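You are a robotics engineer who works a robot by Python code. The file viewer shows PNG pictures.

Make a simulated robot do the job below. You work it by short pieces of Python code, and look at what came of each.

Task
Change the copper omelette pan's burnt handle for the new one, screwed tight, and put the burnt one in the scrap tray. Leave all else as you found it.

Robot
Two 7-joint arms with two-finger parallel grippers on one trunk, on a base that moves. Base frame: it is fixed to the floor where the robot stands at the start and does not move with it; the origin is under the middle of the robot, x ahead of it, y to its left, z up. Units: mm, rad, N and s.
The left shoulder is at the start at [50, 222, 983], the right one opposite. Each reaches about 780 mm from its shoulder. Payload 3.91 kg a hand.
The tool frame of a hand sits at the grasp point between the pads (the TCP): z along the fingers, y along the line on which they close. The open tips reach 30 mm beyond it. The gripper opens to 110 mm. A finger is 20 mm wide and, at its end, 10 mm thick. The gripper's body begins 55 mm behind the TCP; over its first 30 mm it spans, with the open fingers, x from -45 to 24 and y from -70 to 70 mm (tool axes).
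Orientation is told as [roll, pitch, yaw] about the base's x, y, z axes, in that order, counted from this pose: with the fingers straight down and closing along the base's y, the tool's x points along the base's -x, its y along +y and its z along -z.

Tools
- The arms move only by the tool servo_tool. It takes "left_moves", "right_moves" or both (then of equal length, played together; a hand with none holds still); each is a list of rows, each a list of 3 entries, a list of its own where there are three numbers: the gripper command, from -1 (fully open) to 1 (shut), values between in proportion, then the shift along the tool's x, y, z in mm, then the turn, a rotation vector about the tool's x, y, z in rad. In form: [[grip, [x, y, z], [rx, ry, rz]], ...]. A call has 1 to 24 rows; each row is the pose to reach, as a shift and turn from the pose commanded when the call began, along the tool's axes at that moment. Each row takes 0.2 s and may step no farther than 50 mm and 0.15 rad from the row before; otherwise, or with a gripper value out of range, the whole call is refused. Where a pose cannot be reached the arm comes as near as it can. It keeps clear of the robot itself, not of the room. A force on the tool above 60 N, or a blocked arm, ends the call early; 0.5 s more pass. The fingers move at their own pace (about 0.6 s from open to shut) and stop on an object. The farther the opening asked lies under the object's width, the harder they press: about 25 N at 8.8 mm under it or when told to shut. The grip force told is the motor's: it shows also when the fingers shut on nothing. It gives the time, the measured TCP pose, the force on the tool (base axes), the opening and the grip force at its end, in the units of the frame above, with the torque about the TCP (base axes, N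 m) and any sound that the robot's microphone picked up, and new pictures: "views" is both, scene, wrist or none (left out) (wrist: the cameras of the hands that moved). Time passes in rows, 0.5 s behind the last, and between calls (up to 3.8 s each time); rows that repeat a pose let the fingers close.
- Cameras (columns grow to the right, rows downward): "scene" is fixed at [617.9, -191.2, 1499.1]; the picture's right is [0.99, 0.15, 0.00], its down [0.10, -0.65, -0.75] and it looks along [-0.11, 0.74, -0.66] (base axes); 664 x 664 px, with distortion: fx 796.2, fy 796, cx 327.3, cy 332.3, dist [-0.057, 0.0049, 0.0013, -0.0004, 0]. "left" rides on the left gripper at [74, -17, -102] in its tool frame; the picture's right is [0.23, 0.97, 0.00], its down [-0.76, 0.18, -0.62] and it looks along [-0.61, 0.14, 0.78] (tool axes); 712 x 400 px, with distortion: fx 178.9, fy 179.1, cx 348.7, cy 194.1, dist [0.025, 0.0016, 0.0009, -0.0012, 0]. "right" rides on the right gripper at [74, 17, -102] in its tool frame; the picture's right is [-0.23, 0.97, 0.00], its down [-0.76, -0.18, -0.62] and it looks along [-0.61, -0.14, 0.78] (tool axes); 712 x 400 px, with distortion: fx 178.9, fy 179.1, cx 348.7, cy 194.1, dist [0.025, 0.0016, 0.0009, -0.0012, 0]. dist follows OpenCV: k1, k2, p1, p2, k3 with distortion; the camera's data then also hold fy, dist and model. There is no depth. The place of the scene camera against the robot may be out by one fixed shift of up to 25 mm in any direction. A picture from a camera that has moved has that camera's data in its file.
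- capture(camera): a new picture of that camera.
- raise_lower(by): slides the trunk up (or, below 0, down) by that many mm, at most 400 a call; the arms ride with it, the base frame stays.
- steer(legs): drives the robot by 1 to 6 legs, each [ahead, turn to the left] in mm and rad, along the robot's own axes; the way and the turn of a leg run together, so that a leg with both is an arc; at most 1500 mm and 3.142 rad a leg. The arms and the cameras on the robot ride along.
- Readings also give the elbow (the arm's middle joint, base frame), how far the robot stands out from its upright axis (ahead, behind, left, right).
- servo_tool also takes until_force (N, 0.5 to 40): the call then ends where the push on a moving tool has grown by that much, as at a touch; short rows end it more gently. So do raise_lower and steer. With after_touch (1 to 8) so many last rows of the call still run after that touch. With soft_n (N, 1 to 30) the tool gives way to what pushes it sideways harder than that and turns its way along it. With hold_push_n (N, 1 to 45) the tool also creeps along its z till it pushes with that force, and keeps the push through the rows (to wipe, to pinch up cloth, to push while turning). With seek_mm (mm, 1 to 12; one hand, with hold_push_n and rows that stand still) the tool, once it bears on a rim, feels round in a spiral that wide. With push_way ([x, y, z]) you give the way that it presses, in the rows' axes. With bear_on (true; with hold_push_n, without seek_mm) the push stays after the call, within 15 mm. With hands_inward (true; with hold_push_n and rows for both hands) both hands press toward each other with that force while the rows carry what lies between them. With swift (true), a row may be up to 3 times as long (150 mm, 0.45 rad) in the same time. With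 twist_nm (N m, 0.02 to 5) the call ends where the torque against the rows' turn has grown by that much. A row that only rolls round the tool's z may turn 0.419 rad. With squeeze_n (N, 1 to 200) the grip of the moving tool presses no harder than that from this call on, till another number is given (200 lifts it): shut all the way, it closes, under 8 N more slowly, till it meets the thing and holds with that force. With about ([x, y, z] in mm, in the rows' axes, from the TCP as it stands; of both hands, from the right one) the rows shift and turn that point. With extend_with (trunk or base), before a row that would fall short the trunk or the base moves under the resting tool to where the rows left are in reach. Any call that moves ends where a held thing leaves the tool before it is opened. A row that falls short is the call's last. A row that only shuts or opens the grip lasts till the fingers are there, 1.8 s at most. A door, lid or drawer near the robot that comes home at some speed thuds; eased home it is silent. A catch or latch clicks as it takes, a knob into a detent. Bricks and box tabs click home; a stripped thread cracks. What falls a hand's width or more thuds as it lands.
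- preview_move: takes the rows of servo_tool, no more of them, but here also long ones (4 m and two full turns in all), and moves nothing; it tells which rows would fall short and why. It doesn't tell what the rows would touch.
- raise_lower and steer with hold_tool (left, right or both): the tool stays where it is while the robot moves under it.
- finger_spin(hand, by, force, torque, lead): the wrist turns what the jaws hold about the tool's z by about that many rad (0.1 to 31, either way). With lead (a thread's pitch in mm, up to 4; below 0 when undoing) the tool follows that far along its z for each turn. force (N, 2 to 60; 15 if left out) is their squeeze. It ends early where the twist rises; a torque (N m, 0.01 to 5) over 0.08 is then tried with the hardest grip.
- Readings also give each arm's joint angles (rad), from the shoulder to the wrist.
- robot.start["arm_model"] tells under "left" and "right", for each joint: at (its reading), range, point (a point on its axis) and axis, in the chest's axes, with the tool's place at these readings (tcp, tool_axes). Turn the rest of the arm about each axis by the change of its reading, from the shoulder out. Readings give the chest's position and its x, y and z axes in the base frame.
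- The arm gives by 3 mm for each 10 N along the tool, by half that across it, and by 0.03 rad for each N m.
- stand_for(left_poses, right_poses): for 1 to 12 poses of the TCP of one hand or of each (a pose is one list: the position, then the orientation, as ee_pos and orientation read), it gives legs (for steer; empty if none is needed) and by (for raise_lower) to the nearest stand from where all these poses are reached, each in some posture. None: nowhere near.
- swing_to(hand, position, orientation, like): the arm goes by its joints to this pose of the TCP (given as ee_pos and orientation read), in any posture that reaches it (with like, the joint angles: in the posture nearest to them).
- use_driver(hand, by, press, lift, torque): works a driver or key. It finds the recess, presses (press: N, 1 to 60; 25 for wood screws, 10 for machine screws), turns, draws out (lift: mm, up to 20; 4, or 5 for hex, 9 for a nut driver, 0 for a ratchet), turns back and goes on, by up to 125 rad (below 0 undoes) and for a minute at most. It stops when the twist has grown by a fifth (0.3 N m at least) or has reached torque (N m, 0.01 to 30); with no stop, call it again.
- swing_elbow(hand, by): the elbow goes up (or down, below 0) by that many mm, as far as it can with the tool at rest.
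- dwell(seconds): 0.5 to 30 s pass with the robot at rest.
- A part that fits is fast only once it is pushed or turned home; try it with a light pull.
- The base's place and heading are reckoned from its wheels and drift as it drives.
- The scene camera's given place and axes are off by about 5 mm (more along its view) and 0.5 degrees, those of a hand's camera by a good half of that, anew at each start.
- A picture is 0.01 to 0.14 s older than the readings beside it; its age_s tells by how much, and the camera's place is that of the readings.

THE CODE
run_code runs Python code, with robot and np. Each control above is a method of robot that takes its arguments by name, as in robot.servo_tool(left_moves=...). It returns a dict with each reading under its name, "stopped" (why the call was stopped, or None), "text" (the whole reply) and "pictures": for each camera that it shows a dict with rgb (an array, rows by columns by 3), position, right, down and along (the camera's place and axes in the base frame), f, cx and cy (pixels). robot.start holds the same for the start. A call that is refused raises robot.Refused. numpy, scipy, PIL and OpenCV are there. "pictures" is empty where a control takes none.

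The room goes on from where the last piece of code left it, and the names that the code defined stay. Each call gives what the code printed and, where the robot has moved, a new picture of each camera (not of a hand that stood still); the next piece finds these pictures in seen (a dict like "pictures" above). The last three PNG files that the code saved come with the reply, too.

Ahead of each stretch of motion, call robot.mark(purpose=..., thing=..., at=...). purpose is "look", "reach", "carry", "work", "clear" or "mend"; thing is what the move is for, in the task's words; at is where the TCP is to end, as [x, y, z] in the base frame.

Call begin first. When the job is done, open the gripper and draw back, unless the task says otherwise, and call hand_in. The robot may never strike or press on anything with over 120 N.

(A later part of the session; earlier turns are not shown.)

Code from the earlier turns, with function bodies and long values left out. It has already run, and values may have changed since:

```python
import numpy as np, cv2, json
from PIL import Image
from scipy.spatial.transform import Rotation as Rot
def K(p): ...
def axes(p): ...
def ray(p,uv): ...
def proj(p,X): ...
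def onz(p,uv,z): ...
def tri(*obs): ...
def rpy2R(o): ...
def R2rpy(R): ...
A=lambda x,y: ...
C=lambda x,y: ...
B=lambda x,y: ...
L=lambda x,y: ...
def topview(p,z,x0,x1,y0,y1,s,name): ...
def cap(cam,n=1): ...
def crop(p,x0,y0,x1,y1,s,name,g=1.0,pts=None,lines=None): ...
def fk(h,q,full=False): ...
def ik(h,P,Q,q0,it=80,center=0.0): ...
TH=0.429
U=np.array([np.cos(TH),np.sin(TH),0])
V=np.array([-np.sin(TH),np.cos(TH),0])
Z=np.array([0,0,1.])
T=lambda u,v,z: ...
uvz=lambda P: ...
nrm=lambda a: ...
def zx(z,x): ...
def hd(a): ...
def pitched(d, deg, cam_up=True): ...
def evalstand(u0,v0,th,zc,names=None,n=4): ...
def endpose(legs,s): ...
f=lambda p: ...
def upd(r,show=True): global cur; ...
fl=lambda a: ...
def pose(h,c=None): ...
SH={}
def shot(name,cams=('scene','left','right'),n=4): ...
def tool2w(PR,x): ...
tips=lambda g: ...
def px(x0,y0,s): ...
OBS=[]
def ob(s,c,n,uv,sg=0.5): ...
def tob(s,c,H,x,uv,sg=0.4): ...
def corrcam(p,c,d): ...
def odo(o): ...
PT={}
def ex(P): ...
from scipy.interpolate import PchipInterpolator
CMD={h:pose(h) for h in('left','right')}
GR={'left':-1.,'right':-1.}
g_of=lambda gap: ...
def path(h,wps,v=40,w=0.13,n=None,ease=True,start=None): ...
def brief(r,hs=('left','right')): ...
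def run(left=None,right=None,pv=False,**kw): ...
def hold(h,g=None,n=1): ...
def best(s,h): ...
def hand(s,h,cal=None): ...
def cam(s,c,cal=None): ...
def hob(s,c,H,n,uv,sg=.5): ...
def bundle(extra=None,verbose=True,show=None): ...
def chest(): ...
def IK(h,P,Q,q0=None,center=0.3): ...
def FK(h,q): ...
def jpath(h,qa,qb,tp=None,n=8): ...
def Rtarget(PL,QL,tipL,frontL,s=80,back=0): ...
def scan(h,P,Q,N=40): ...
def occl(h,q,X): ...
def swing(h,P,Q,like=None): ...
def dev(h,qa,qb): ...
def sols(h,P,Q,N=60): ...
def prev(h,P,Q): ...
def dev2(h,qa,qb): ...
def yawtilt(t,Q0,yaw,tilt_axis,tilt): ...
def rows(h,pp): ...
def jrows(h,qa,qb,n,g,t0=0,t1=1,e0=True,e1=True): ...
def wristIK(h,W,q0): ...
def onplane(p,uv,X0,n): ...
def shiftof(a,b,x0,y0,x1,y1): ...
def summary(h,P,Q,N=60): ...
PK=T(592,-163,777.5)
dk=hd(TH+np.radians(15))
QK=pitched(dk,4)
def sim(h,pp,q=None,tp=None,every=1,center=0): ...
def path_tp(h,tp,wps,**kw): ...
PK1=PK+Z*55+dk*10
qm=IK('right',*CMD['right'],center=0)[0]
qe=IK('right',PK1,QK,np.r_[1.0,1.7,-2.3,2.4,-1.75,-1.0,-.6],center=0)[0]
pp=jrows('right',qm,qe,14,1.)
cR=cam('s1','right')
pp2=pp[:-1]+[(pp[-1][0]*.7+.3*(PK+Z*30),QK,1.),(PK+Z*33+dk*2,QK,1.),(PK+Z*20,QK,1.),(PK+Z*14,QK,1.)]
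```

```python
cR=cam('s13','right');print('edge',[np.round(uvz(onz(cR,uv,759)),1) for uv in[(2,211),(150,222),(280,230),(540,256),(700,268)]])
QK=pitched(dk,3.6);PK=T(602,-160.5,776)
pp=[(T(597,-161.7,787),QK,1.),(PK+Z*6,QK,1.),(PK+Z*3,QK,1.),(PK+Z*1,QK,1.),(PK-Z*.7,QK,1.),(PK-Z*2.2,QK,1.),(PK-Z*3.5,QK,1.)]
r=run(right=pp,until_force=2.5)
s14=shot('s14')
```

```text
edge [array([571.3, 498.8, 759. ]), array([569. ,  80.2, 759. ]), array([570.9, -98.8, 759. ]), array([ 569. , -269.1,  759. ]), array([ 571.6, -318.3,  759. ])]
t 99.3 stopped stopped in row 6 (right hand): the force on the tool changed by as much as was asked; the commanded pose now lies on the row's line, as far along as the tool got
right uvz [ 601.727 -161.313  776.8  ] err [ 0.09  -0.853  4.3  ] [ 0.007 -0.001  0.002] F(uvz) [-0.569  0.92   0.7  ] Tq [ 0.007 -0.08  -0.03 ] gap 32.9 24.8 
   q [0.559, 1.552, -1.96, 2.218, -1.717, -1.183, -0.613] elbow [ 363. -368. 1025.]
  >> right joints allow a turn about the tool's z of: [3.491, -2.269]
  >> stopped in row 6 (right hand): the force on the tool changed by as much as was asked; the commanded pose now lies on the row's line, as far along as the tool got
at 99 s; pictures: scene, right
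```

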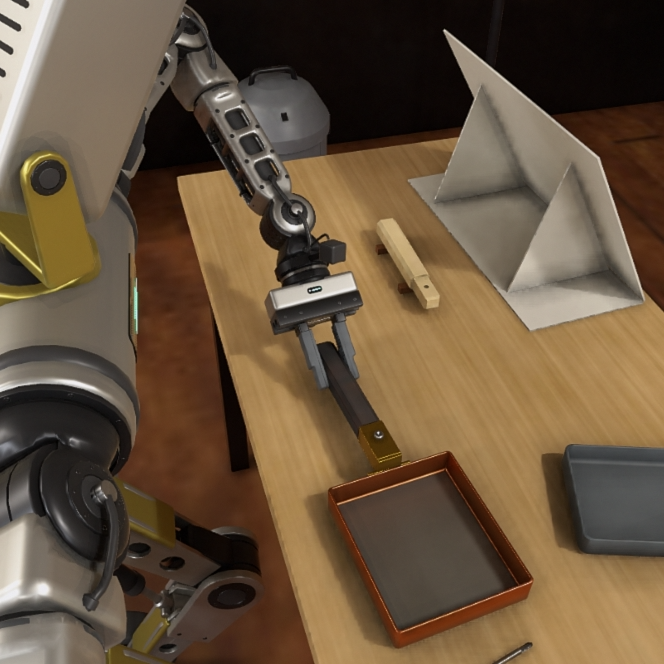

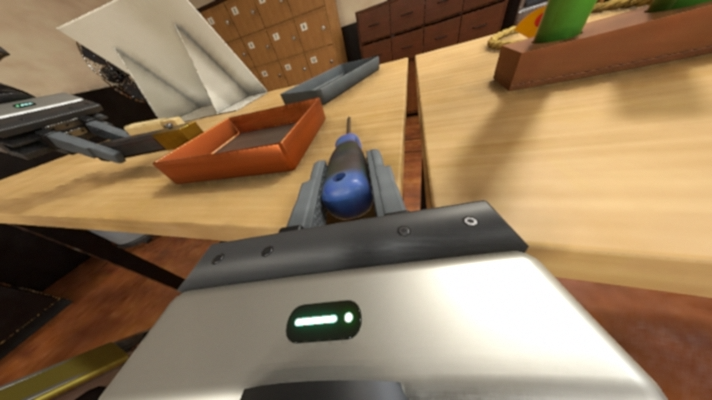

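```python
PARK=hand('s14','right');CMD['right']=PARK
PS=PT['screw']*[1,1,0]+Z*875
for xd in(U,nrm(U-V),-V):
    Qs=zx(-Z,xd)
    GR['right']=g_of(54)
    pp=path('right',[(PARK[0]+Z*38,PARK[1],g_of(54),20),(T(690,-90,880),pitched(hd(TH+.15),35),g_of(45)),(PS,Qs,g_of(32))],w=.14)
    print(len(pp));sim('right',pp,every=2)
    run(right=pp[:24],pv=True)
```

```text
15
0 [ 602. -161.  787.] [ 0.57  1.58 -1.95  2.25 -1.72 -1.16 -0.62] err 0 elb [ 359. -369. 1032.] 
2 [ 604. -159.  824.] [ 0.6   1.74 -1.91  2.42 -1.65 -1.02 -0.64] err 0 elb [ 335. -365. 1071.] 
4 [ 649. -132.  862.] [ 0.74  1.84 -1.6   2.49 -0.77 -0.69 -1.17] err 86 elb [ 317. -359. 1093.] 
6 [691. -87. 880.] [ 0.79  1.49 -1.13  2.49  0.34 -1.06 -1.86] err 97 elb [ 394. -369. 1024.] 
8 [708. -38. 880.] [ 0.99  1.   -1.07  2.49  0.74 -1.57 -1.95] err 25 elb [ 515. -325.  959.] 
10 [716.  18. 879.] [ 1.11  0.64 -1.09  2.35  0.99 -1.85 -1.85] err 0 elb [ 596. -256.  946.] 
12 [712.  84. 877.] [ 1.17  0.34 -1.11  2.08  1.17 -1.98 -1.74] err 0 elb [ 643. -180.  944.] 
14 [701. 135. 875.] [ 1.22  0.16 -1.17  1.88  1.32 -1.99 -1.64] err 0 elb [ 662. -128.  953.] 
15 right hand would fall short: row 4, 5, 6, 7, 8, 9, 10, 11, 12, 13, 14, 15 (row 4: joint 4 at its end (1 is at the shoulder); short by 11.0 mm and 0.052 rad; another posture of the arm reaches the last pose; with extend_with the robot looks for a place from which the rows are in reach)
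17
0 [ 602. -161.  788.] [ 0.57  1.59 -1.95  2.26 -1.72 -1.16 -0.62] err 0 elb [ 359. -369. 1032.] 
2 [ 605. -158.  826.] [ 0.61  1.75 -1.9   2.43 -1.63 -1.   -0.65] err 0 elb [ 333. -365. 1074.] 
4 [ 655. -126.  865.] [ 0.74  1.83 -1.55  2.49 -0.63 -0.7  -1.27] err 95 elb [ 321. -360. 1090.] 
6 [693. -82. 880.] [ 0.82  1.42 -1.14  2.49  0.38 -1.15 -1.85] err 92 elb [ 409. -367. 1012.] 
8 [710. -40. 880.] [ 0.97  0.95 -1.1   2.49  0.63 -1.66 -1.74] err 29 elb [ 522. -318.  950.] 
10 [721.   3. 880.] [ 1.04  0.64 -1.07  2.39  0.8  -1.93 -1.55] err 0 elb [ 590. -254.  931.] 
12 [724.  49. 879.] [ 1.18  0.45 -1.15  2.18  1.03 -1.99 -1.27] err 0 elb [ 632. -207.  950.] 
14 [715.  98. 877.] [ 1.23  0.28 -1.18  1.99  1.22 -1.99 -1.02] err 0 elb [ 655. -161.  959.] 
16 [701. 135. 875.] [ 1.22  0.16 -1.17  1.88  1.32 -1.99 -0.86] err 0 elb [ 662. -128.  953.] 
17 right hand would fall short: row 4, 5, 6, 7, 8, 9, 10, 11, 12, 13, 14, 15, 16, 17 (row 4: joint 4 at its end (1 is at the shoulder); short by 16.0 mm and 0.07 rad; another posture of the arm reaches the last pose; with extend_with the robot looks for a place from which the rows are in reach)
21
0 [ 602. -161.  788.] [ 0.57  1.59 -1.95  2.26 -1.72 -1.16 -0.62] err 0 elb [ 359. -369. 1033.] 
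2 [ 606. -158.  827.] [ 0.61  1.76 -1.9   2.44 -1.61 -0.99 -0.66] err 0 elb [ 332. -364. 1075.] 
4 [ 658. -122.  866.] [ 0.75  1.81 -1.52  2.49 -0.54 -0.71 -1.33] err 100 elb [ 325. -362. 1086.] 
6 [694. -81. 880.] [ 0.83  1.41 -1.16  2.49  0.35 -1.17 -1.81] err 93 elb [ 413. -367. 1009.] 
8 [709. -46. 880.] [ 0.93  0.98 -1.13  2.49  0.48 -1.66 -1.64] err 42 elb [ 513. -321.  946.] 
10 [722. -12. 880.] [ 0.98  0.67 -1.1   2.47  0.58 -1.95 -1.43] err 0 elb [ 577. -261.  920.] 
12 [731.  21. 879.] [ 1.21  0.53 -1.25  2.29  0.83 -1.99 -1.04] err 0 elb [ 623. -228.  959.] 
14 [734.  53. 879.] [ 1.29  0.4  -1.29  2.13  1.03 -1.99 -0.75] err 0 elb [ 647. -195.  977.] 
16 [730.  84. 878.] [ 1.31  0.3  -1.27  1.99  1.17 -1.99 -0.51] err 0 elb [ 659. -167.  978.] 
18 [717. 115. 876.] [ 1.27  0.21 -1.22  1.9   1.27 -1.99 -0.26] err 0 elb [ 664. -143.  968.] 
20 [701. 135. 875.] [ 1.22  0.17 -1.17  1.88  1.32 -1.98 -0.07] err 0 elb [ 663. -129.  954.] 
21 right hand would fall short: row 4, 5, 6, 7, 8, 9, 10, 11, 12, 13, 14, 15, 16, 17, 18, 19, 20, 21 (row 4: joint 4 at its end (1 is at the shoulder); short by 20.0 mm and 0.087 rad; another posture of the arm reaches the last pose; with extend_with the robot looks for a place from which the rows are in reach)
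at 99 s; pictures: scene
```

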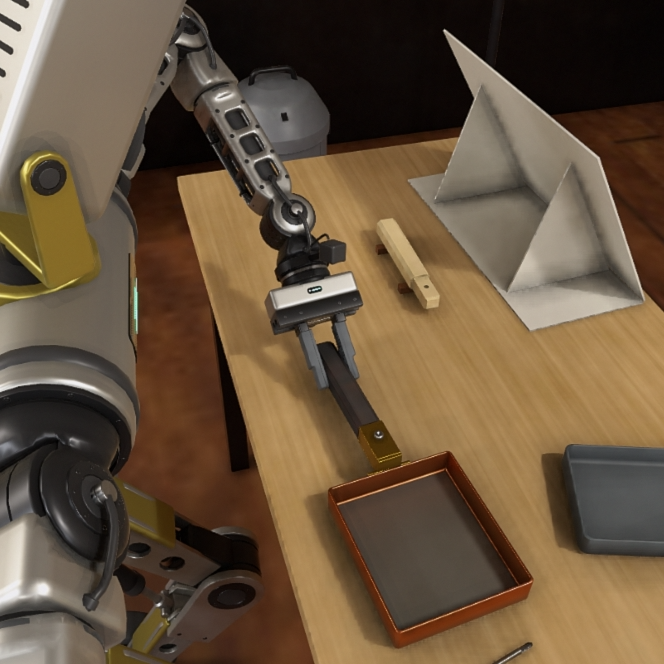

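```python
def jspline(h,qs,gs,v=42,w=.135,start=None):
    qs=np.array(qs,float);c=np.r_[0,np.cumsum(np.linalg.norm(np.diff(qs,axis=0),axis=1))]
    sp=PchipInterpolator(c,qs);s=np.linspace(0,c[-1],200);F=[FK(h,sp(x))[:2] for x in s]
    cost=np.r_[0,np.cumsum([max(np.linalg.norm(a[0]-b[0])/v,Rot.from_matrix(a[1].T@b[1]).magnitude()/w,np.abs(sp(x)-sp(y)).max()/.25) for a,b,x,y in zip(F,F[1:],s,s[1:])])]
    N=int(np.ceil(cost[-1]+1.0));wt=np.ones(N);wt[0]=.55;wt[-1]=.45
    ss=np.interp(np.cumsum(wt)/wt.sum()*cost[-1],cost,s)
    return [FK(h,sp(x))[:2]+(float(np.interp(x,c,gs)),) for x in ss],sp(ss)
def show(h,pp,qq=None,tp=None):
    for i,(P,Q,g) in enumerate(pp): print(i,np.round(uvz(P)),'z',np.round(uvz(Q[:,2]),2),'x',np.round(uvz(Q[:,0]),2),round(g,2),'' if qq is None else np.round(qq[i],2),'' if tp is None else np.round(uvz(P+Q@tp)))
q0=IK('right',*PARK,center=0)[0]
q1=IK('right',PARK[0]+Z*42+dk*5,PARK[1],q0,center=0)[0]
Qs=zx(-Z,nrm(T(.75,.66,0)));PS=PT['screw']*[1,1,0]+Z*872
q3=IK('right',PS,Qs,[1.7,.2,-1.7,1.9,-1.45,1.45,.6],center=0)[0]
q2=IK('right',T(735,5,900),pitched(nrm(T(.65,.76,0)),25),[1.2,1.1,-1.6,2.3,-1.6,.1,0],center=0)[0]
print(q0,q1,q2,q3,sep='\n')
q2[4:]=[-1.62,.15,-.1]
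pp,qq=jspline('right',[q0,q1,q2,q3],[g_of(54),g_of(54),g_of(40),g_of(30)])
show('right',pp,qq)
run(right=pp,pv=True)
```

```text
[ 0.559  1.548 -1.96   2.218 -1.715 -1.183 -0.615]
[ 0.6    1.686 -1.922  2.358 -1.703 -1.09  -0.614]
[ 1.152  1.281 -1.414  2.386 -2.205  0.384  0.415]
[ 1.736  0.241 -1.687  1.879 -1.44   1.45   0.808]
0 [ 602. -162.  800.] z [ 0.97  0.25 -0.06] x [0.06 0.01 1.  ] 0.02 [ 0.58  1.63 -1.94  2.3  -1.71 -1.15 -0.62] 
1 [ 623. -148.  825.] z [ 0.95  0.32 -0.06] x [0.05 0.02 1.  ] 0.05 [ 0.64  1.68 -1.88  2.37 -1.69 -0.99 -0.6 ] 
2 [ 652. -122.  840.] z [ 0.91  0.42 -0.05] x [0.05 0.01 1.  ] 0.08 [ 0.72  1.64 -1.79  2.37 -1.68 -0.82 -0.56] 
3 [677. -95. 858.] z [ 0.85  0.52 -0.04] x [0.04 0.   1.  ] 0.12 [ 0.79  1.6  -1.7   2.38 -1.67 -0.66 -0.49] 
4 [698. -66. 880.] z [ 0.78  0.62 -0.04] x [ 0.05 -0.    1.  ] 0.15 [ 0.87  1.54 -1.62  2.38 -1.66 -0.49 -0.42] 
5 [712. -35. 904.] z [ 0.7   0.71 -0.06] x [0.08 0.01 1.  ] 0.18 [ 0.95  1.47 -1.53  2.38 -1.65 -0.3  -0.33] 
6 [720.  -2. 926.] z [ 0.61  0.78 -0.11] x [0.12 0.05 0.99] 0.22 [ 1.04  1.39 -1.46  2.39 -1.64 -0.1  -0.23] 
7 [718.  26. 937.] z [ 0.52  0.83 -0.19] x [0.19 0.11 0.98] 0.26 [ 1.13  1.31 -1.42  2.39 -1.63  0.09 -0.13] 
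8 [711.  48. 936.] z [ 0.43  0.86 -0.29] x [0.26 0.19 0.95] 0.29 [ 1.2   1.23 -1.41  2.38 -1.61  0.25 -0.05] 
9 [706.  67. 933.] z [ 0.35  0.85 -0.39] x [0.33 0.27 0.9 ] 0.31 [ 1.27  1.14 -1.42  2.36 -1.59  0.41  0.04] 
10 [703.  82. 928.] z [ 0.27  0.83 -0.49] x [0.4  0.37 0.84] 0.33 [ 1.34  1.05 -1.42  2.33 -1.58  0.56  0.13] 
11 [703.  95. 923.] z [ 0.21  0.78 -0.59] x [0.46 0.46 0.76] 0.34 [ 1.4   0.95 -1.43  2.29 -1.56  0.7   0.23] 
12 [703. 106. 917.] z [ 0.15  0.71 -0.69] x [0.52 0.54 0.67] 0.36 [ 1.46  0.85 -1.45  2.24 -1.54  0.83  0.31] 
13 [703. 115. 911.] z [ 0.11  0.63 -0.77] x [0.56 0.6  0.57] 0.38 [ 1.51  0.74 -1.47  2.18 -1.52  0.96  0.4 ] 
14 [703. 123. 905.] z [ 0.07  0.53 -0.84] x [0.61 0.65 0.46] 0.4 [ 1.56  0.65 -1.5   2.12 -1.51  1.07  0.48] 
15 [703. 129. 897.] z [ 0.04  0.42 -0.91] x [0.64 0.68 0.34] 0.41 [ 1.61  0.55 -1.54  2.07 -1.49  1.17  0.56] 
16 [702. 133. 890.] z [ 0.02  0.31 -0.95] x [0.68 0.7  0.24] 0.42 [ 1.65  0.45 -1.57  2.01 -1.48  1.26  0.64] 
17 [702. 135. 882.] z [ 0.    0.18 -0.98] x [0.71 0.69 0.13] 0.44 [ 1.69  0.36 -1.62  1.96 -1.46  1.34  0.71] 
18 [701. 136. 875.] z [-0.    0.06 -1.  ] x [0.74 0.67 0.04] 0.45 [ 1.72  0.28 -1.66  1.9  -1.45  1.42  0.78] 
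19 [701. 135. 872.] z [ 0.  0. -1.] x [0.75 0.66 0.  ] 0.45 [ 1.74  0.24 -1.69  1.88 -1.44  1.45  0.81] 
20 every row is in reach
at 99 s; pictures: scene
```

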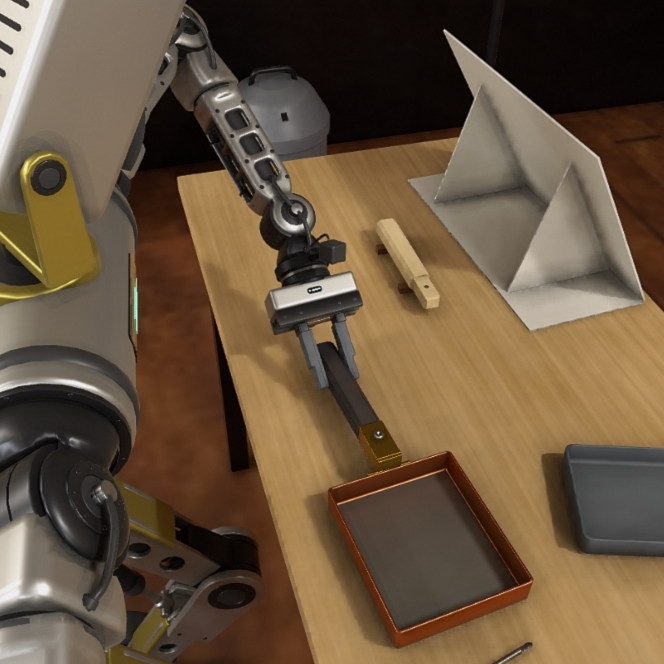

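```python
for i,dz in enumerate([0,8,20,18,10,3]): pp[i]=(pp[i][0]+Z*dz,pp[i][1],pp[i][2])
pp[1]=(pp[1][0]-dk*10,pp[1][1],pp[1][2])
for sg in(1,-1): run(right=pp+[(PS,Qs@Rot.from_rotvec([0,0,sg*1.8]).as_matrix(),1.)],pv=True)
robot.mark(purpose='clear',thing='screwdriver',at=fl(PARK[0]+Z*55))
run(right=[(PARK[0],PARK[1],g_of(54))])
s15=shot('s15',('scene','right'))
Image.fromarray(np.hstack([crop(SH[k]['right'],290,105,410,230,5,None,0.7) for k in('s14','s15')])).save('a.png')
print(shiftof(s14['scene'],s15['scene'],500,636,540,662))
```

```text
21 every row is in reach
21 every row is in reach
t 99.9 stopped None
right uvz [ 601.685 -161.404  776.9  ] err [ 0.43  -0.674  0.102] [-0.001  0.01   0.001] F(uvz) [ 0.19  -0.307 -0.6  ] Tq [-0.031  0.003 -0.03 ] gap 53.6 0.1 
   q [0.559, 1.557, -1.96, 2.224, -1.712, -1.175, -0.609] elbow [ 364. -370. 1024.]
  >> right joints allow a turn about the tool's z of: [3.491, -2.269]
(array([ 0.13, -0.67]), 0.985)
at 100 s; pictures: scene, right, a.png
```

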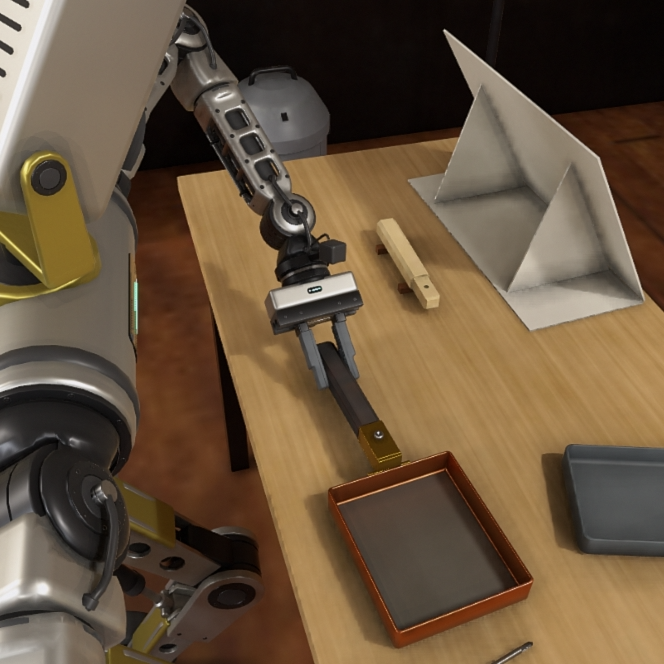

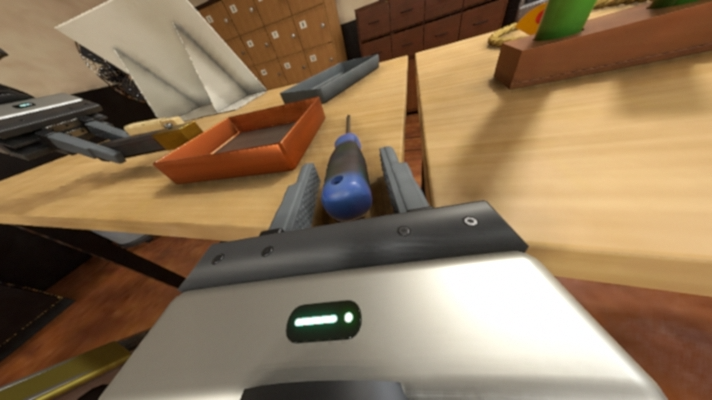

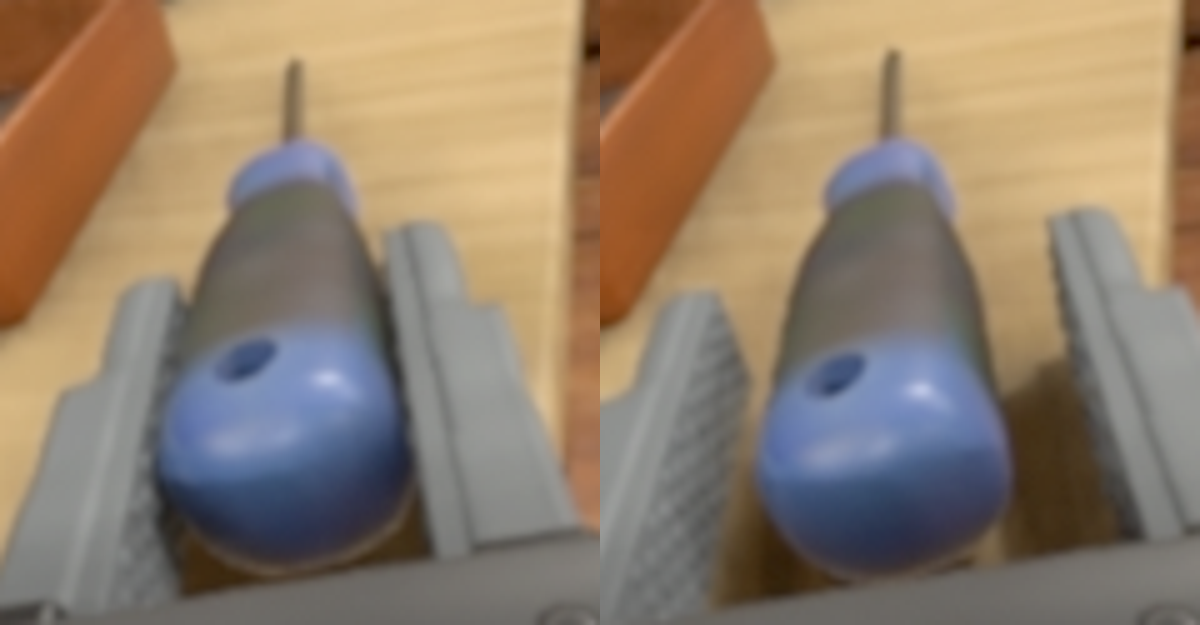

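```python
robot.mark(purpose='reach',thing='screw',at=fl(PS-Z*31))
run(right=pp)
s16=shot('s16')
crop(s16['left'],325,0,425,70,12,'a.png',0.8)
crop(s16['right'],290,110,410,220,9,'b.png',0.8)
crop(s16['scene'],340,370,430,470,10,'c.png',0.7)
```

```text
Traceback (most recent call last):
  File "code54", line 3, in <module>
    run(right=pp)
    ~~~^^^^^^^^^^
  File "code13", line 34, in run
    r=upd(robot.servo_tool(**{h+'_moves':rows(h,p) for h,p in pp.items()},**kw),False)
          ~~~~~~~~~~~~~~~~^^^^^^^^^^^^^^^^^^^^^^^^^^^^^^^^^^^^^^^^^^^^^^^^^^^^^
Refused: row 3 steps farther than a row can; nothing moved
at 100 s; pictures: scene
```

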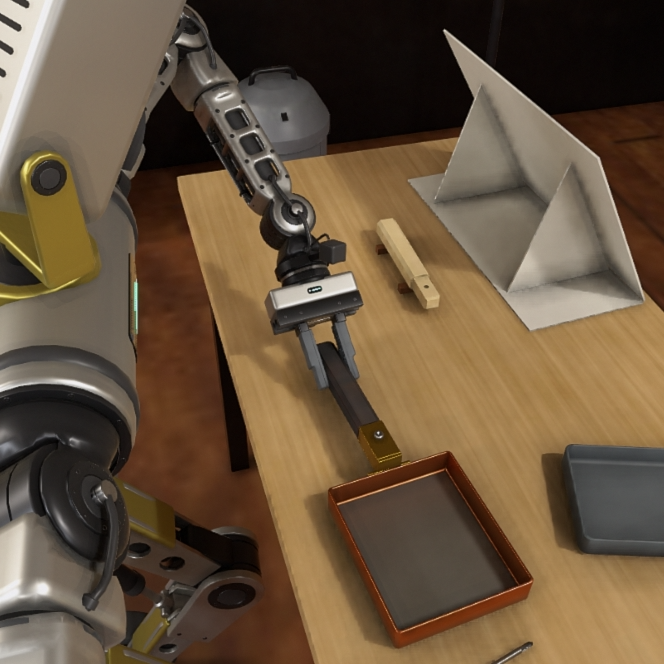

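```python
PARK_ARC=list(pp)
pp=path('right',[(P,Q,g) for P,Q,g in pp],v=42,w=.14);print(len(pp))
for sg in(1,-1): run(right=pp+[(PS,Qs@Rot.from_rotvec([0,0,sg*1.8]).as_matrix(),1.)],pv=True)
robot.mark(purpose='reach',thing='screw',at=fl(PS-Z*31))
run(right=pp)
s16=shot('s16')
crop(s16['left'],325,0,425,70,12,'a.png',0.8)
crop(s16['right'],290,110,410,220,9,'b.png',0.8)
crop(s16['scene'],340,370,430,470,10,'c.png',0.7)
```

```text
20
21 every row is in reach
21 every row is in reach
t 104.6 stopped None
right uvz [701.175 136.398 869.9  ] err [-0.292  1.213 -2.102] [-0.005  0.003 -0.   ] F(uvz) [ 1.349 -0.177 -0.4  ] Tq [0.004 0.009 0.   ] gap 30.8 0.0 
   q [2.484, -0.18, -2.423, 1.876, -0.471, 0.71, 0.241] elbow [ 581.  -23. 1270.]
  >> right joints allow a turn about the tool's z of: [2.967, -3.665]
at 105 s; pictures: scene, right, a.png, b.png, c.png
```

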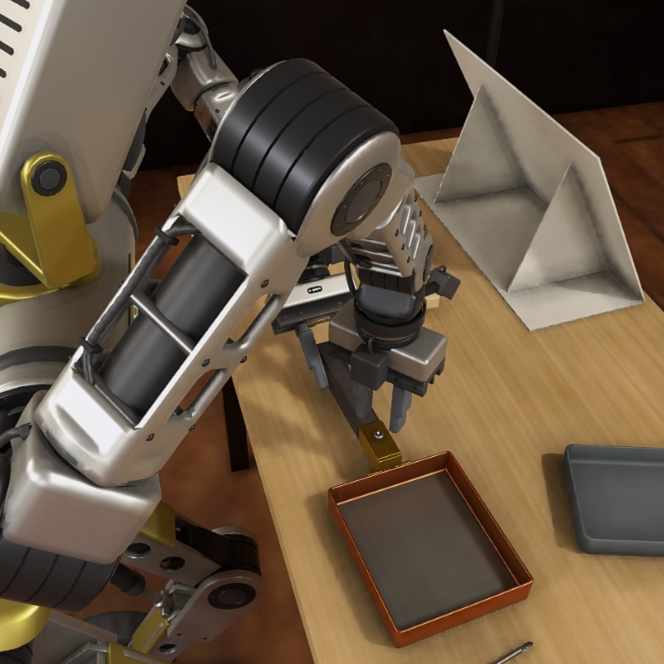

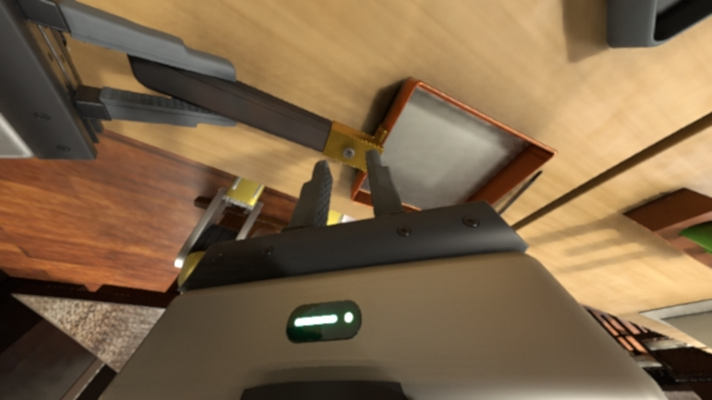

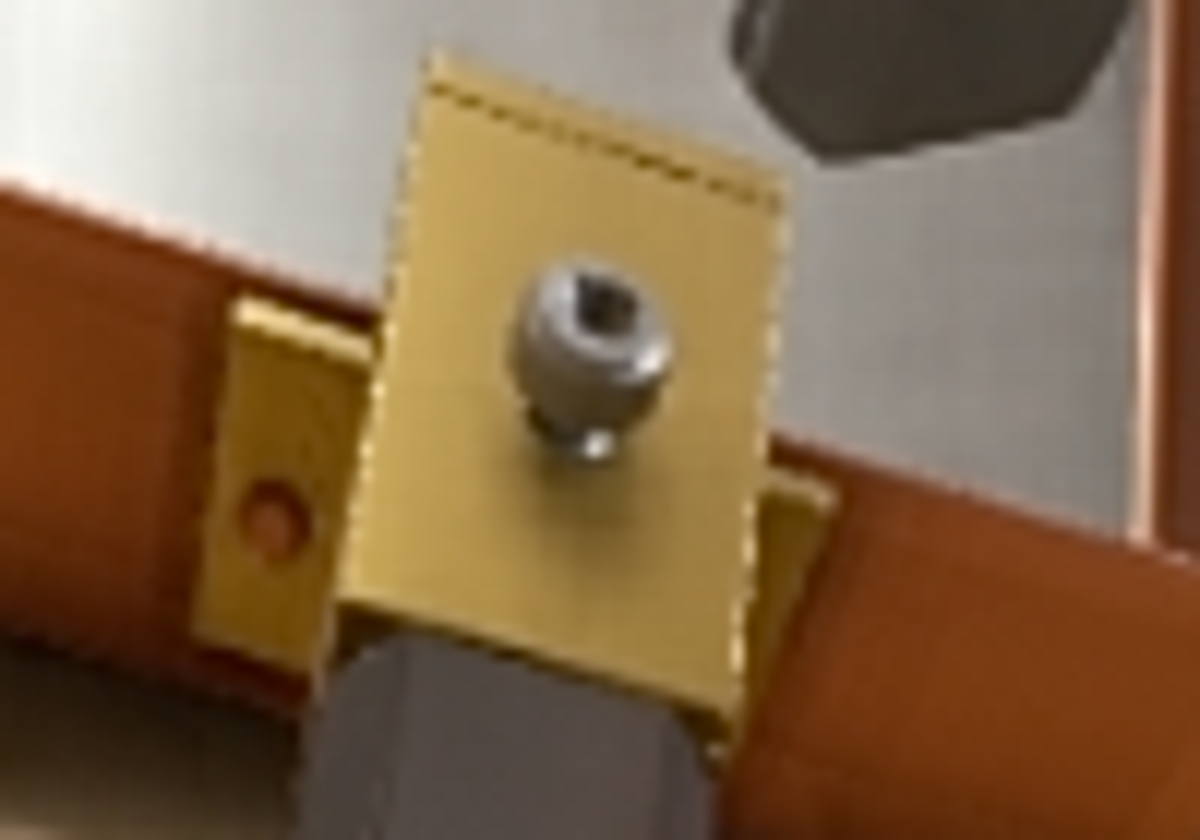

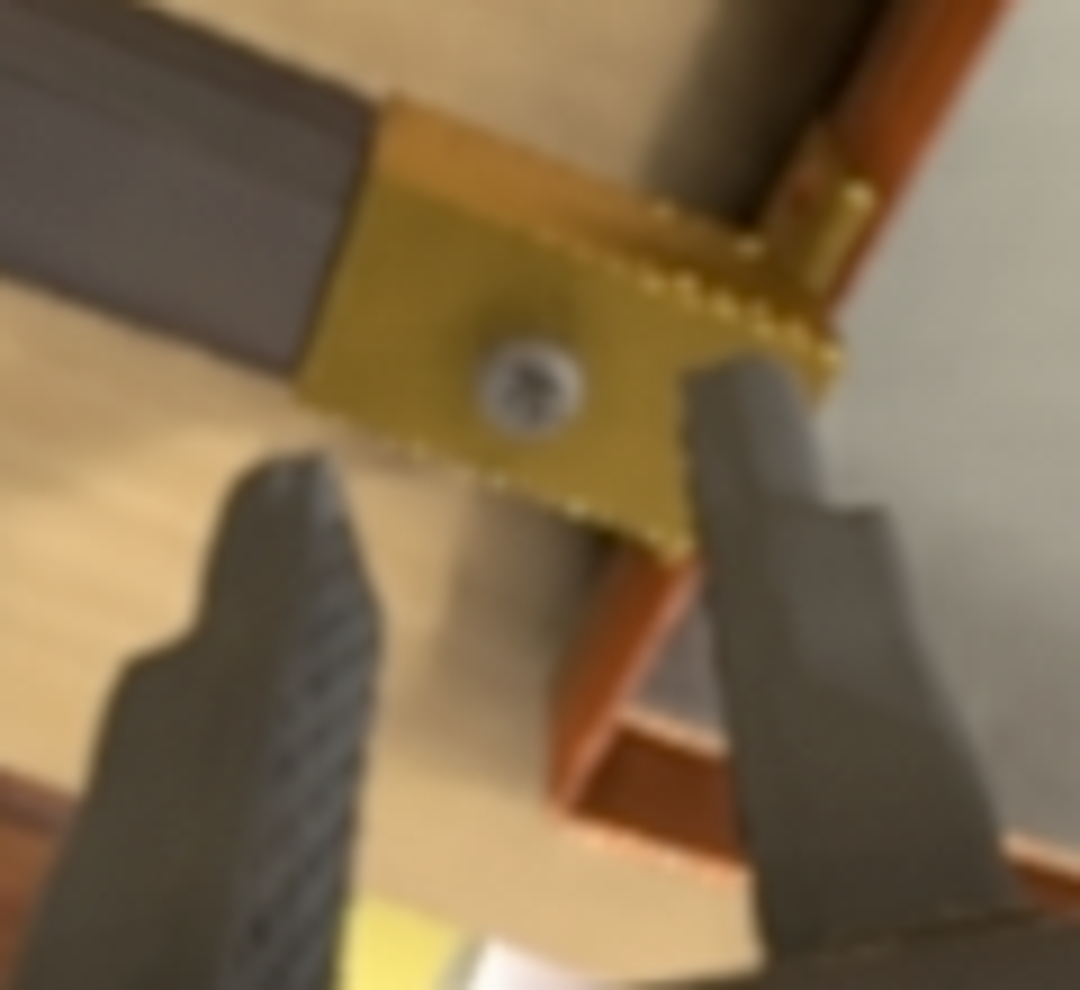

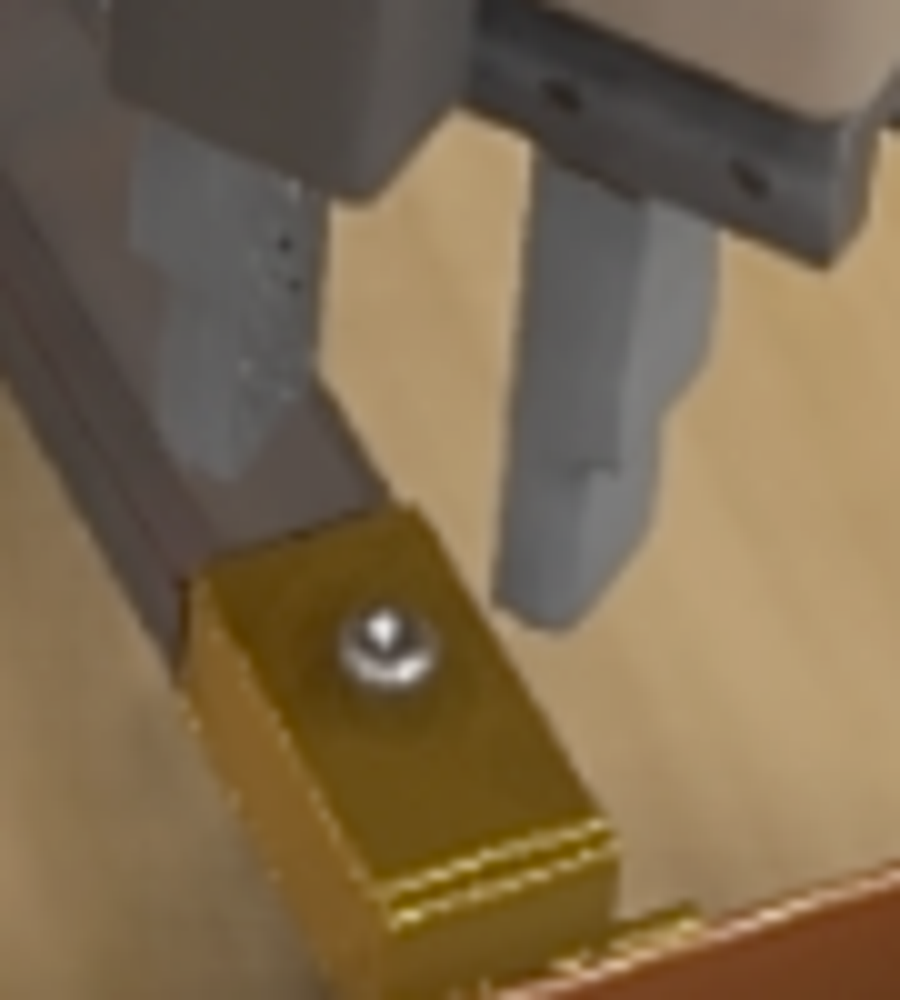

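```python
a=px(325,0,12);b=px(290,110,9);c=px(340,370,10)
for n,uv in dict(screw2=a(600,307),sFR=a(432,48),sFL=a(792,172),sBR=a(335,593),sBL=a(738,718)).items(): ob('s16','left',n,uv,.4)
for n,uv in dict(screw2=b(531,391),sBL=b(293,398),sFL=b(678,562),sFR=b(843,355),rNL=b(555,815)).items(): ob('s16','right',n,uv,.5)
ob('s16','scene','screw2',c(387,641),.5)
g=30.8
tob('s16','right','R',[10,g/2,30],b(681,378),.5);tob('s16','right','R',[-10,-g/2,30],b(384,622),.5)
tob('s16','scene','R',[-10,g/2,30],c(492,603),.5);tob('s16','scene','R',[-10,-g/2,30],c(228,483),.6)
def ex2(P): return ex(P)+list((P['screw2']-P['screw'])[:2]/.4)
bundle(ex2,show=['screw','screw2','sBL','sBR','sFL','sFR'])
Rp,RR=hand('s16','right');print('screw in tool',RR.T@(PT['screw2']-Rp),'R',uvz(Rp),'cmd',uvz(CMD['right'][0]),Rot.from_matrix(RR@CMD['right'][1].T).as_rotvec())
```

```text
{'scene': array([-8.11 , 21.868, -5.785, -0.015, -0.005,  0.001]), 'left': array([-1.697, -0.362,  8.003, -0.001, -0.004,  0.005]), 'right': array([ 1.058,  1.43 ,  1.264, -0.001, -0.001, -0.001]), 'fz': array([-0.615, -0.674])}
rms 0.946915824532431
  big ('s1', 'right', 'sFR') [-1.096 -0.383]
  big ('s1', 'right', 'rFR') [0.078 1.333]
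  big ('s16', 'right', 'sFL') [ 5.405 -0.227]
  big ('s1', 'scene', 'L', array([  0., -63.,  29.])) [-0.317 -1.636]
  big ('s9', 'scene', 'R', array([-10. ,  16.5,  30. ])) [-1.694  0.548]
  big ('s16', 'right', 'R', array([10. , 15.4, 30. ])) [-1.256 -0.234]
sBL [684.46  156.577 809.135] +- [0.4 0.4 0.6]
sBR [712.564 159.844 809.341] +- [0.4 0.4 0.6]
sFL [689.902 103.478 809.54 ] +- [0.4 0.5 0.6]
sFR [717.878 106.365 809.55 ] +- [0.4 0.5 0.6]
screw [700.6   135.175 813.116] +- [0.4 0.5 0.6]
screw2 [700.652 135.394 815.675] +- [0.4 0.5 0.6]
screw in tool [-0.702  0.336 54.195] R [701.191 136.278 869.865] cmd [700.936 135.174 872.002] [-0.005  0.003  0.   ]
at 105 s; pictures: none, as the robot has not moved
```

```python
OBS[:]=[o for o in OBS if not(o[0]=='s16' and o[1]=='right' and o[2]=='sFL')]
bundle(ex2,verbose=False)
Rp,RR=hand('s16','right');d=PT['screw2']+Z*25.2-Rp;print(uvz(d))
Qc=Rot.from_rotvec([.003,-.002,0]).as_matrix()@CMD['right'][1]
run(right=path('right',[(CMD['right'][0]+d,Qc,g_of(20))],v=12))
s17=shot('s17')
a=crop(s17['left'],325,0,425,70,8,None,0.8);b=crop(s17['right'],310,145,390,215,8,None,0.8)
Image.fromarray(np.hstack([a,b])).save('a.png')
crop(s17['scene'],340,390,430,470,10,'b.png',0.7)
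```

```text
[ -0.405  -0.95  -28.914]
t 106.2 stopped None
right uvz [700.567 134.587 842.3  ] err [-0.119  0.345 -0.788] [-0.003  0.007 -0.003] F(uvz) [0.257 0.322 0.4  ] Tq [-0.004 -0.009  0.02 ] gap 20.3 0.1 
   q [2.382, -0.169, -2.421, 1.881, -0.623, 0.667, 0.358] elbow [ 600.  -27. 1251.]
  >> right joints allow a turn about the tool's z of: [2.967, -3.665]
at 106 s; pictures: scene, right, a.png, b.png
```

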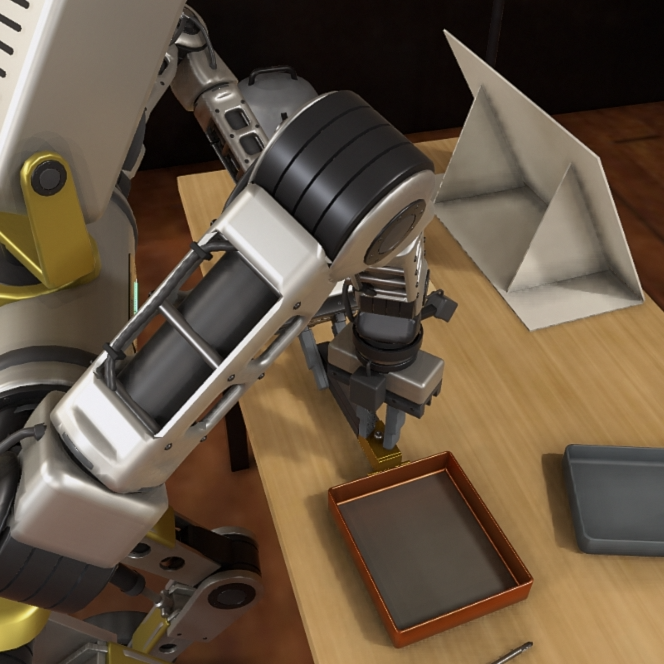

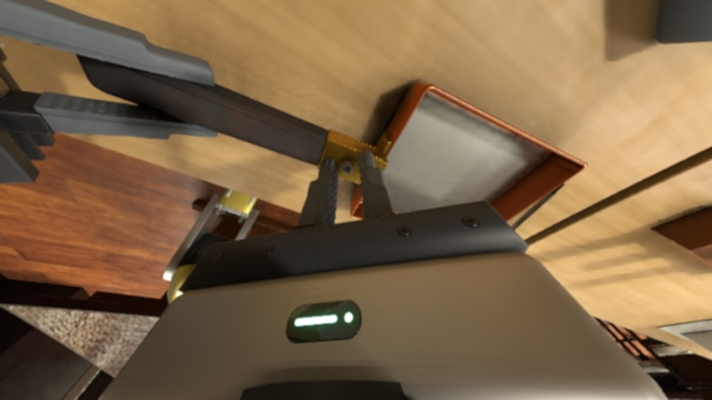

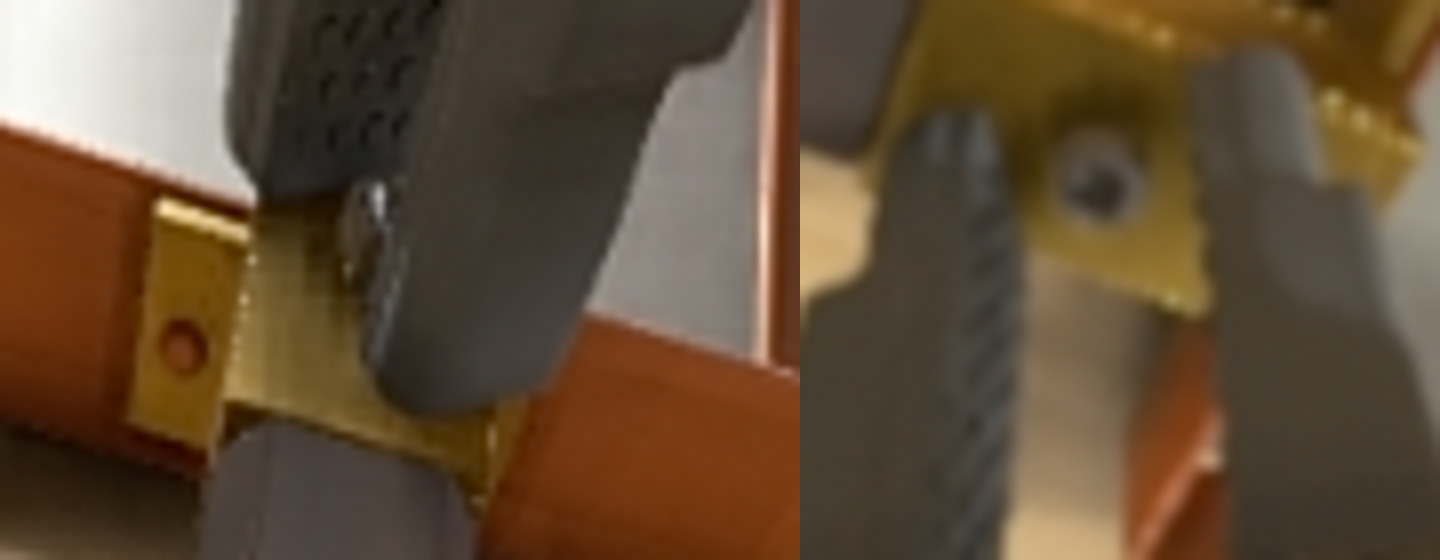

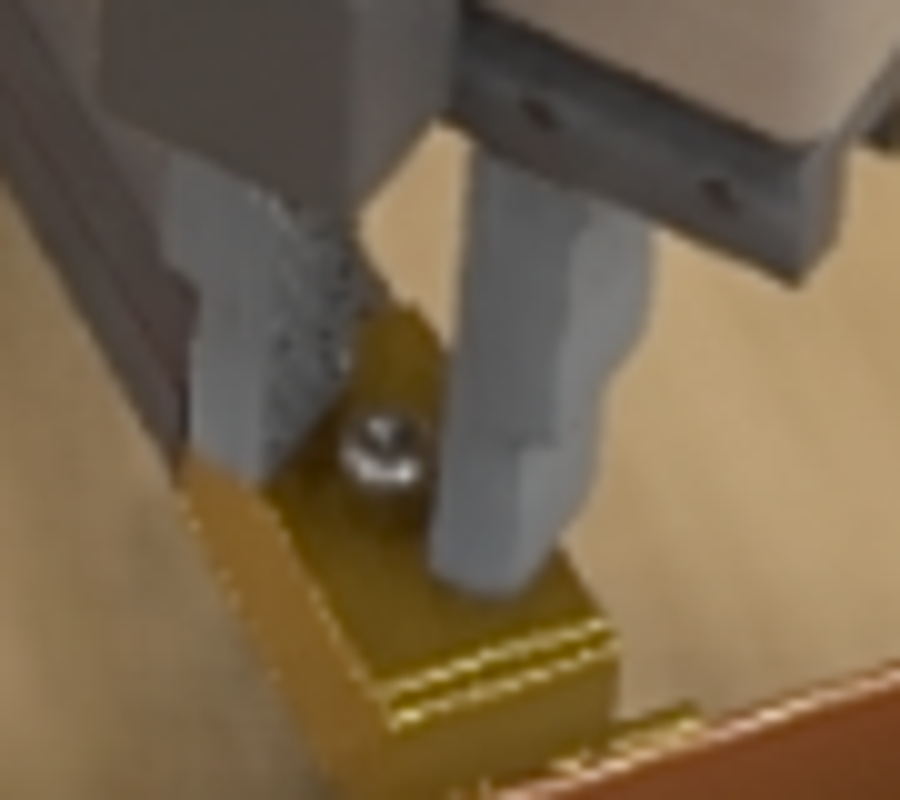

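```python
Rp,RR=hand('s17','right');print(uvz(Rp),RR.T@(PT['screw2']-Rp))
tp=tool2w((Rp,RR),tips(20.3)*[.94,1,.977]);pts=np.vstack([tp,PT['screw2']])
a=crop(s17['left'],335,5,405,65,10,None,0.6,pts=proj(cam('s17','left'),pts));b=crop(s17['right'],315,145,385,205,10,None,0.6,pts=proj(cam('s17','right'),pts))
Image.fromarray(np.hstack([a,b])).save('a.png')
crop(s17['scene'],350,410,410,465,16,'b.png',0.6,pts=proj(cam('s17','scene'),pts))
```

```text
[700.233 134.529 841.898] [ 1.    -0.26  26.198]
at 106 s; pictures: a.png, b.png
```

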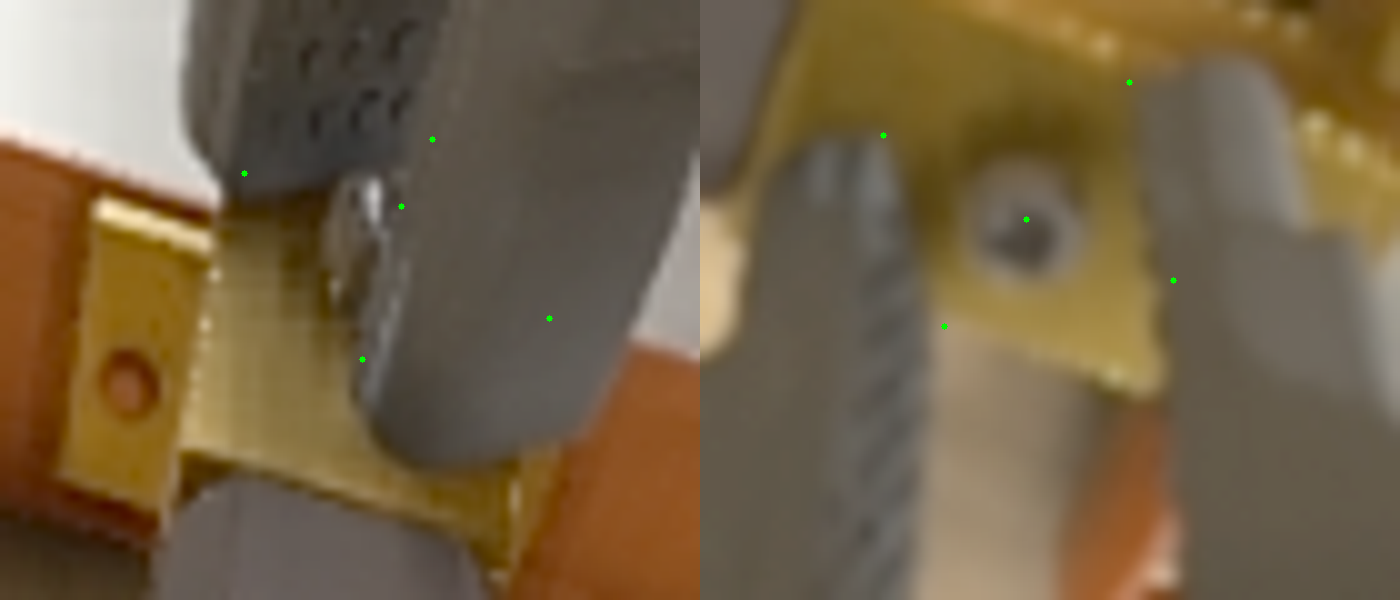

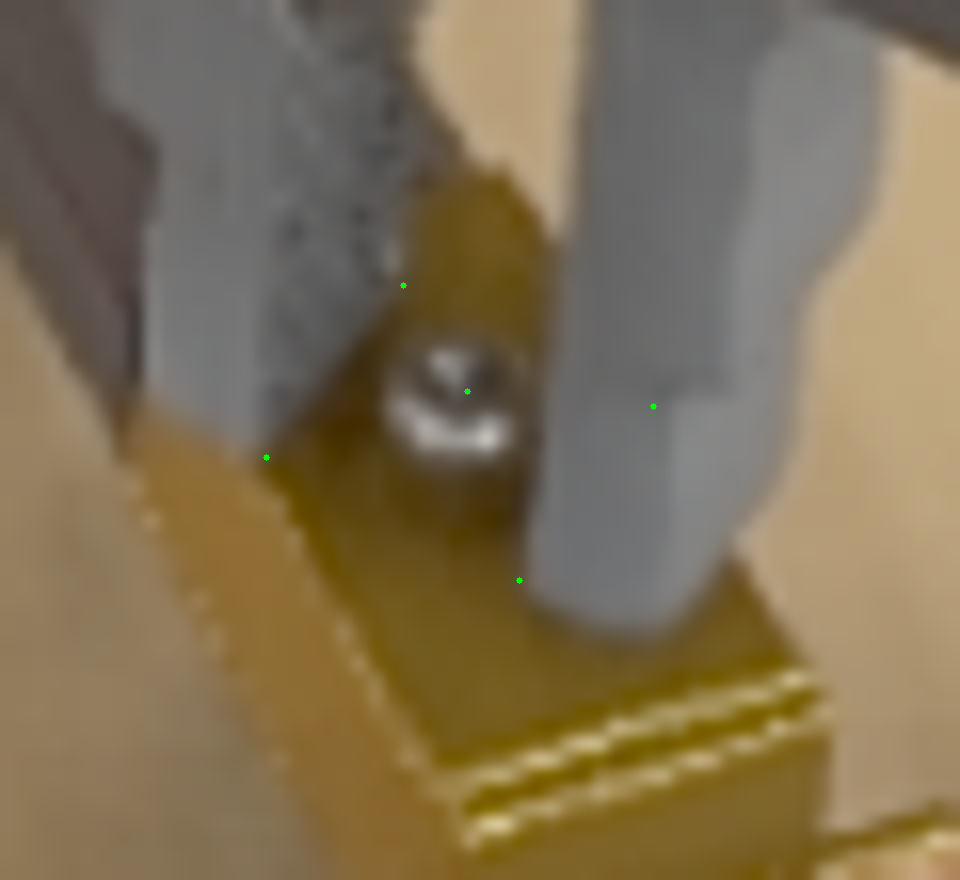

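```python
SCREW_GRIP=(CMD['right'][0].copy(),CMD['right'][1].copy())
robot.mark(purpose='work',thing='screw',at=fl(CMD['right'][0]+Z*5))
r=upd(robot.finger_spin(hand='right',by=-31,force=15,lead=-1.0),False);brief(r)
s18=shot('s18')
a=crop(s18['left'],325,0,425,70,8,None,0.7);b=crop(s18['right'],310,145,390,215,8,None,0.7)
Image.fromarray(np.hstack([a,b])).save('a.png')
crop(s18['scene'],340,390,430,470,10,'b.png',0.7)
```

```text
t 148.4 stopped it has come off its thread and is still held
left uvz [685.103 272.189 805.4  ] err [-0.986 -0.243 -0.1  ] [-0.001 -0.003 -0.004] F(uvz) [0.125 0.273 0.1  ] Tq [ 0.01  -0.027  0.   ] gap 29.1 25.1 
   q [-1.094, 1.946, 0.45, 2.272, -0.387, 0.234, -1.686] elbow [ 564.  633. 1087.]
right uvz [700.422 136.193 848.   ] err [-0.919  1.745  4.912] [ 0.004  0.001 -2.96 ] F(uvz) [-0.174 -0.14  -0.6  ] Tq [-0.005  0.013  0.02 ] gap 10.2 14.7 
   q [1.691, 0.236, -1.719, 1.883, -1.496, 1.424, -2.503] elbow [ 672. -148. 1080.]
  >> fingers rolled: -12.741
  >> strokes: 5
  >> stopped: it has come off its thread and is still held
at 148 s; pictures: scene, right, a.png, b.png
```

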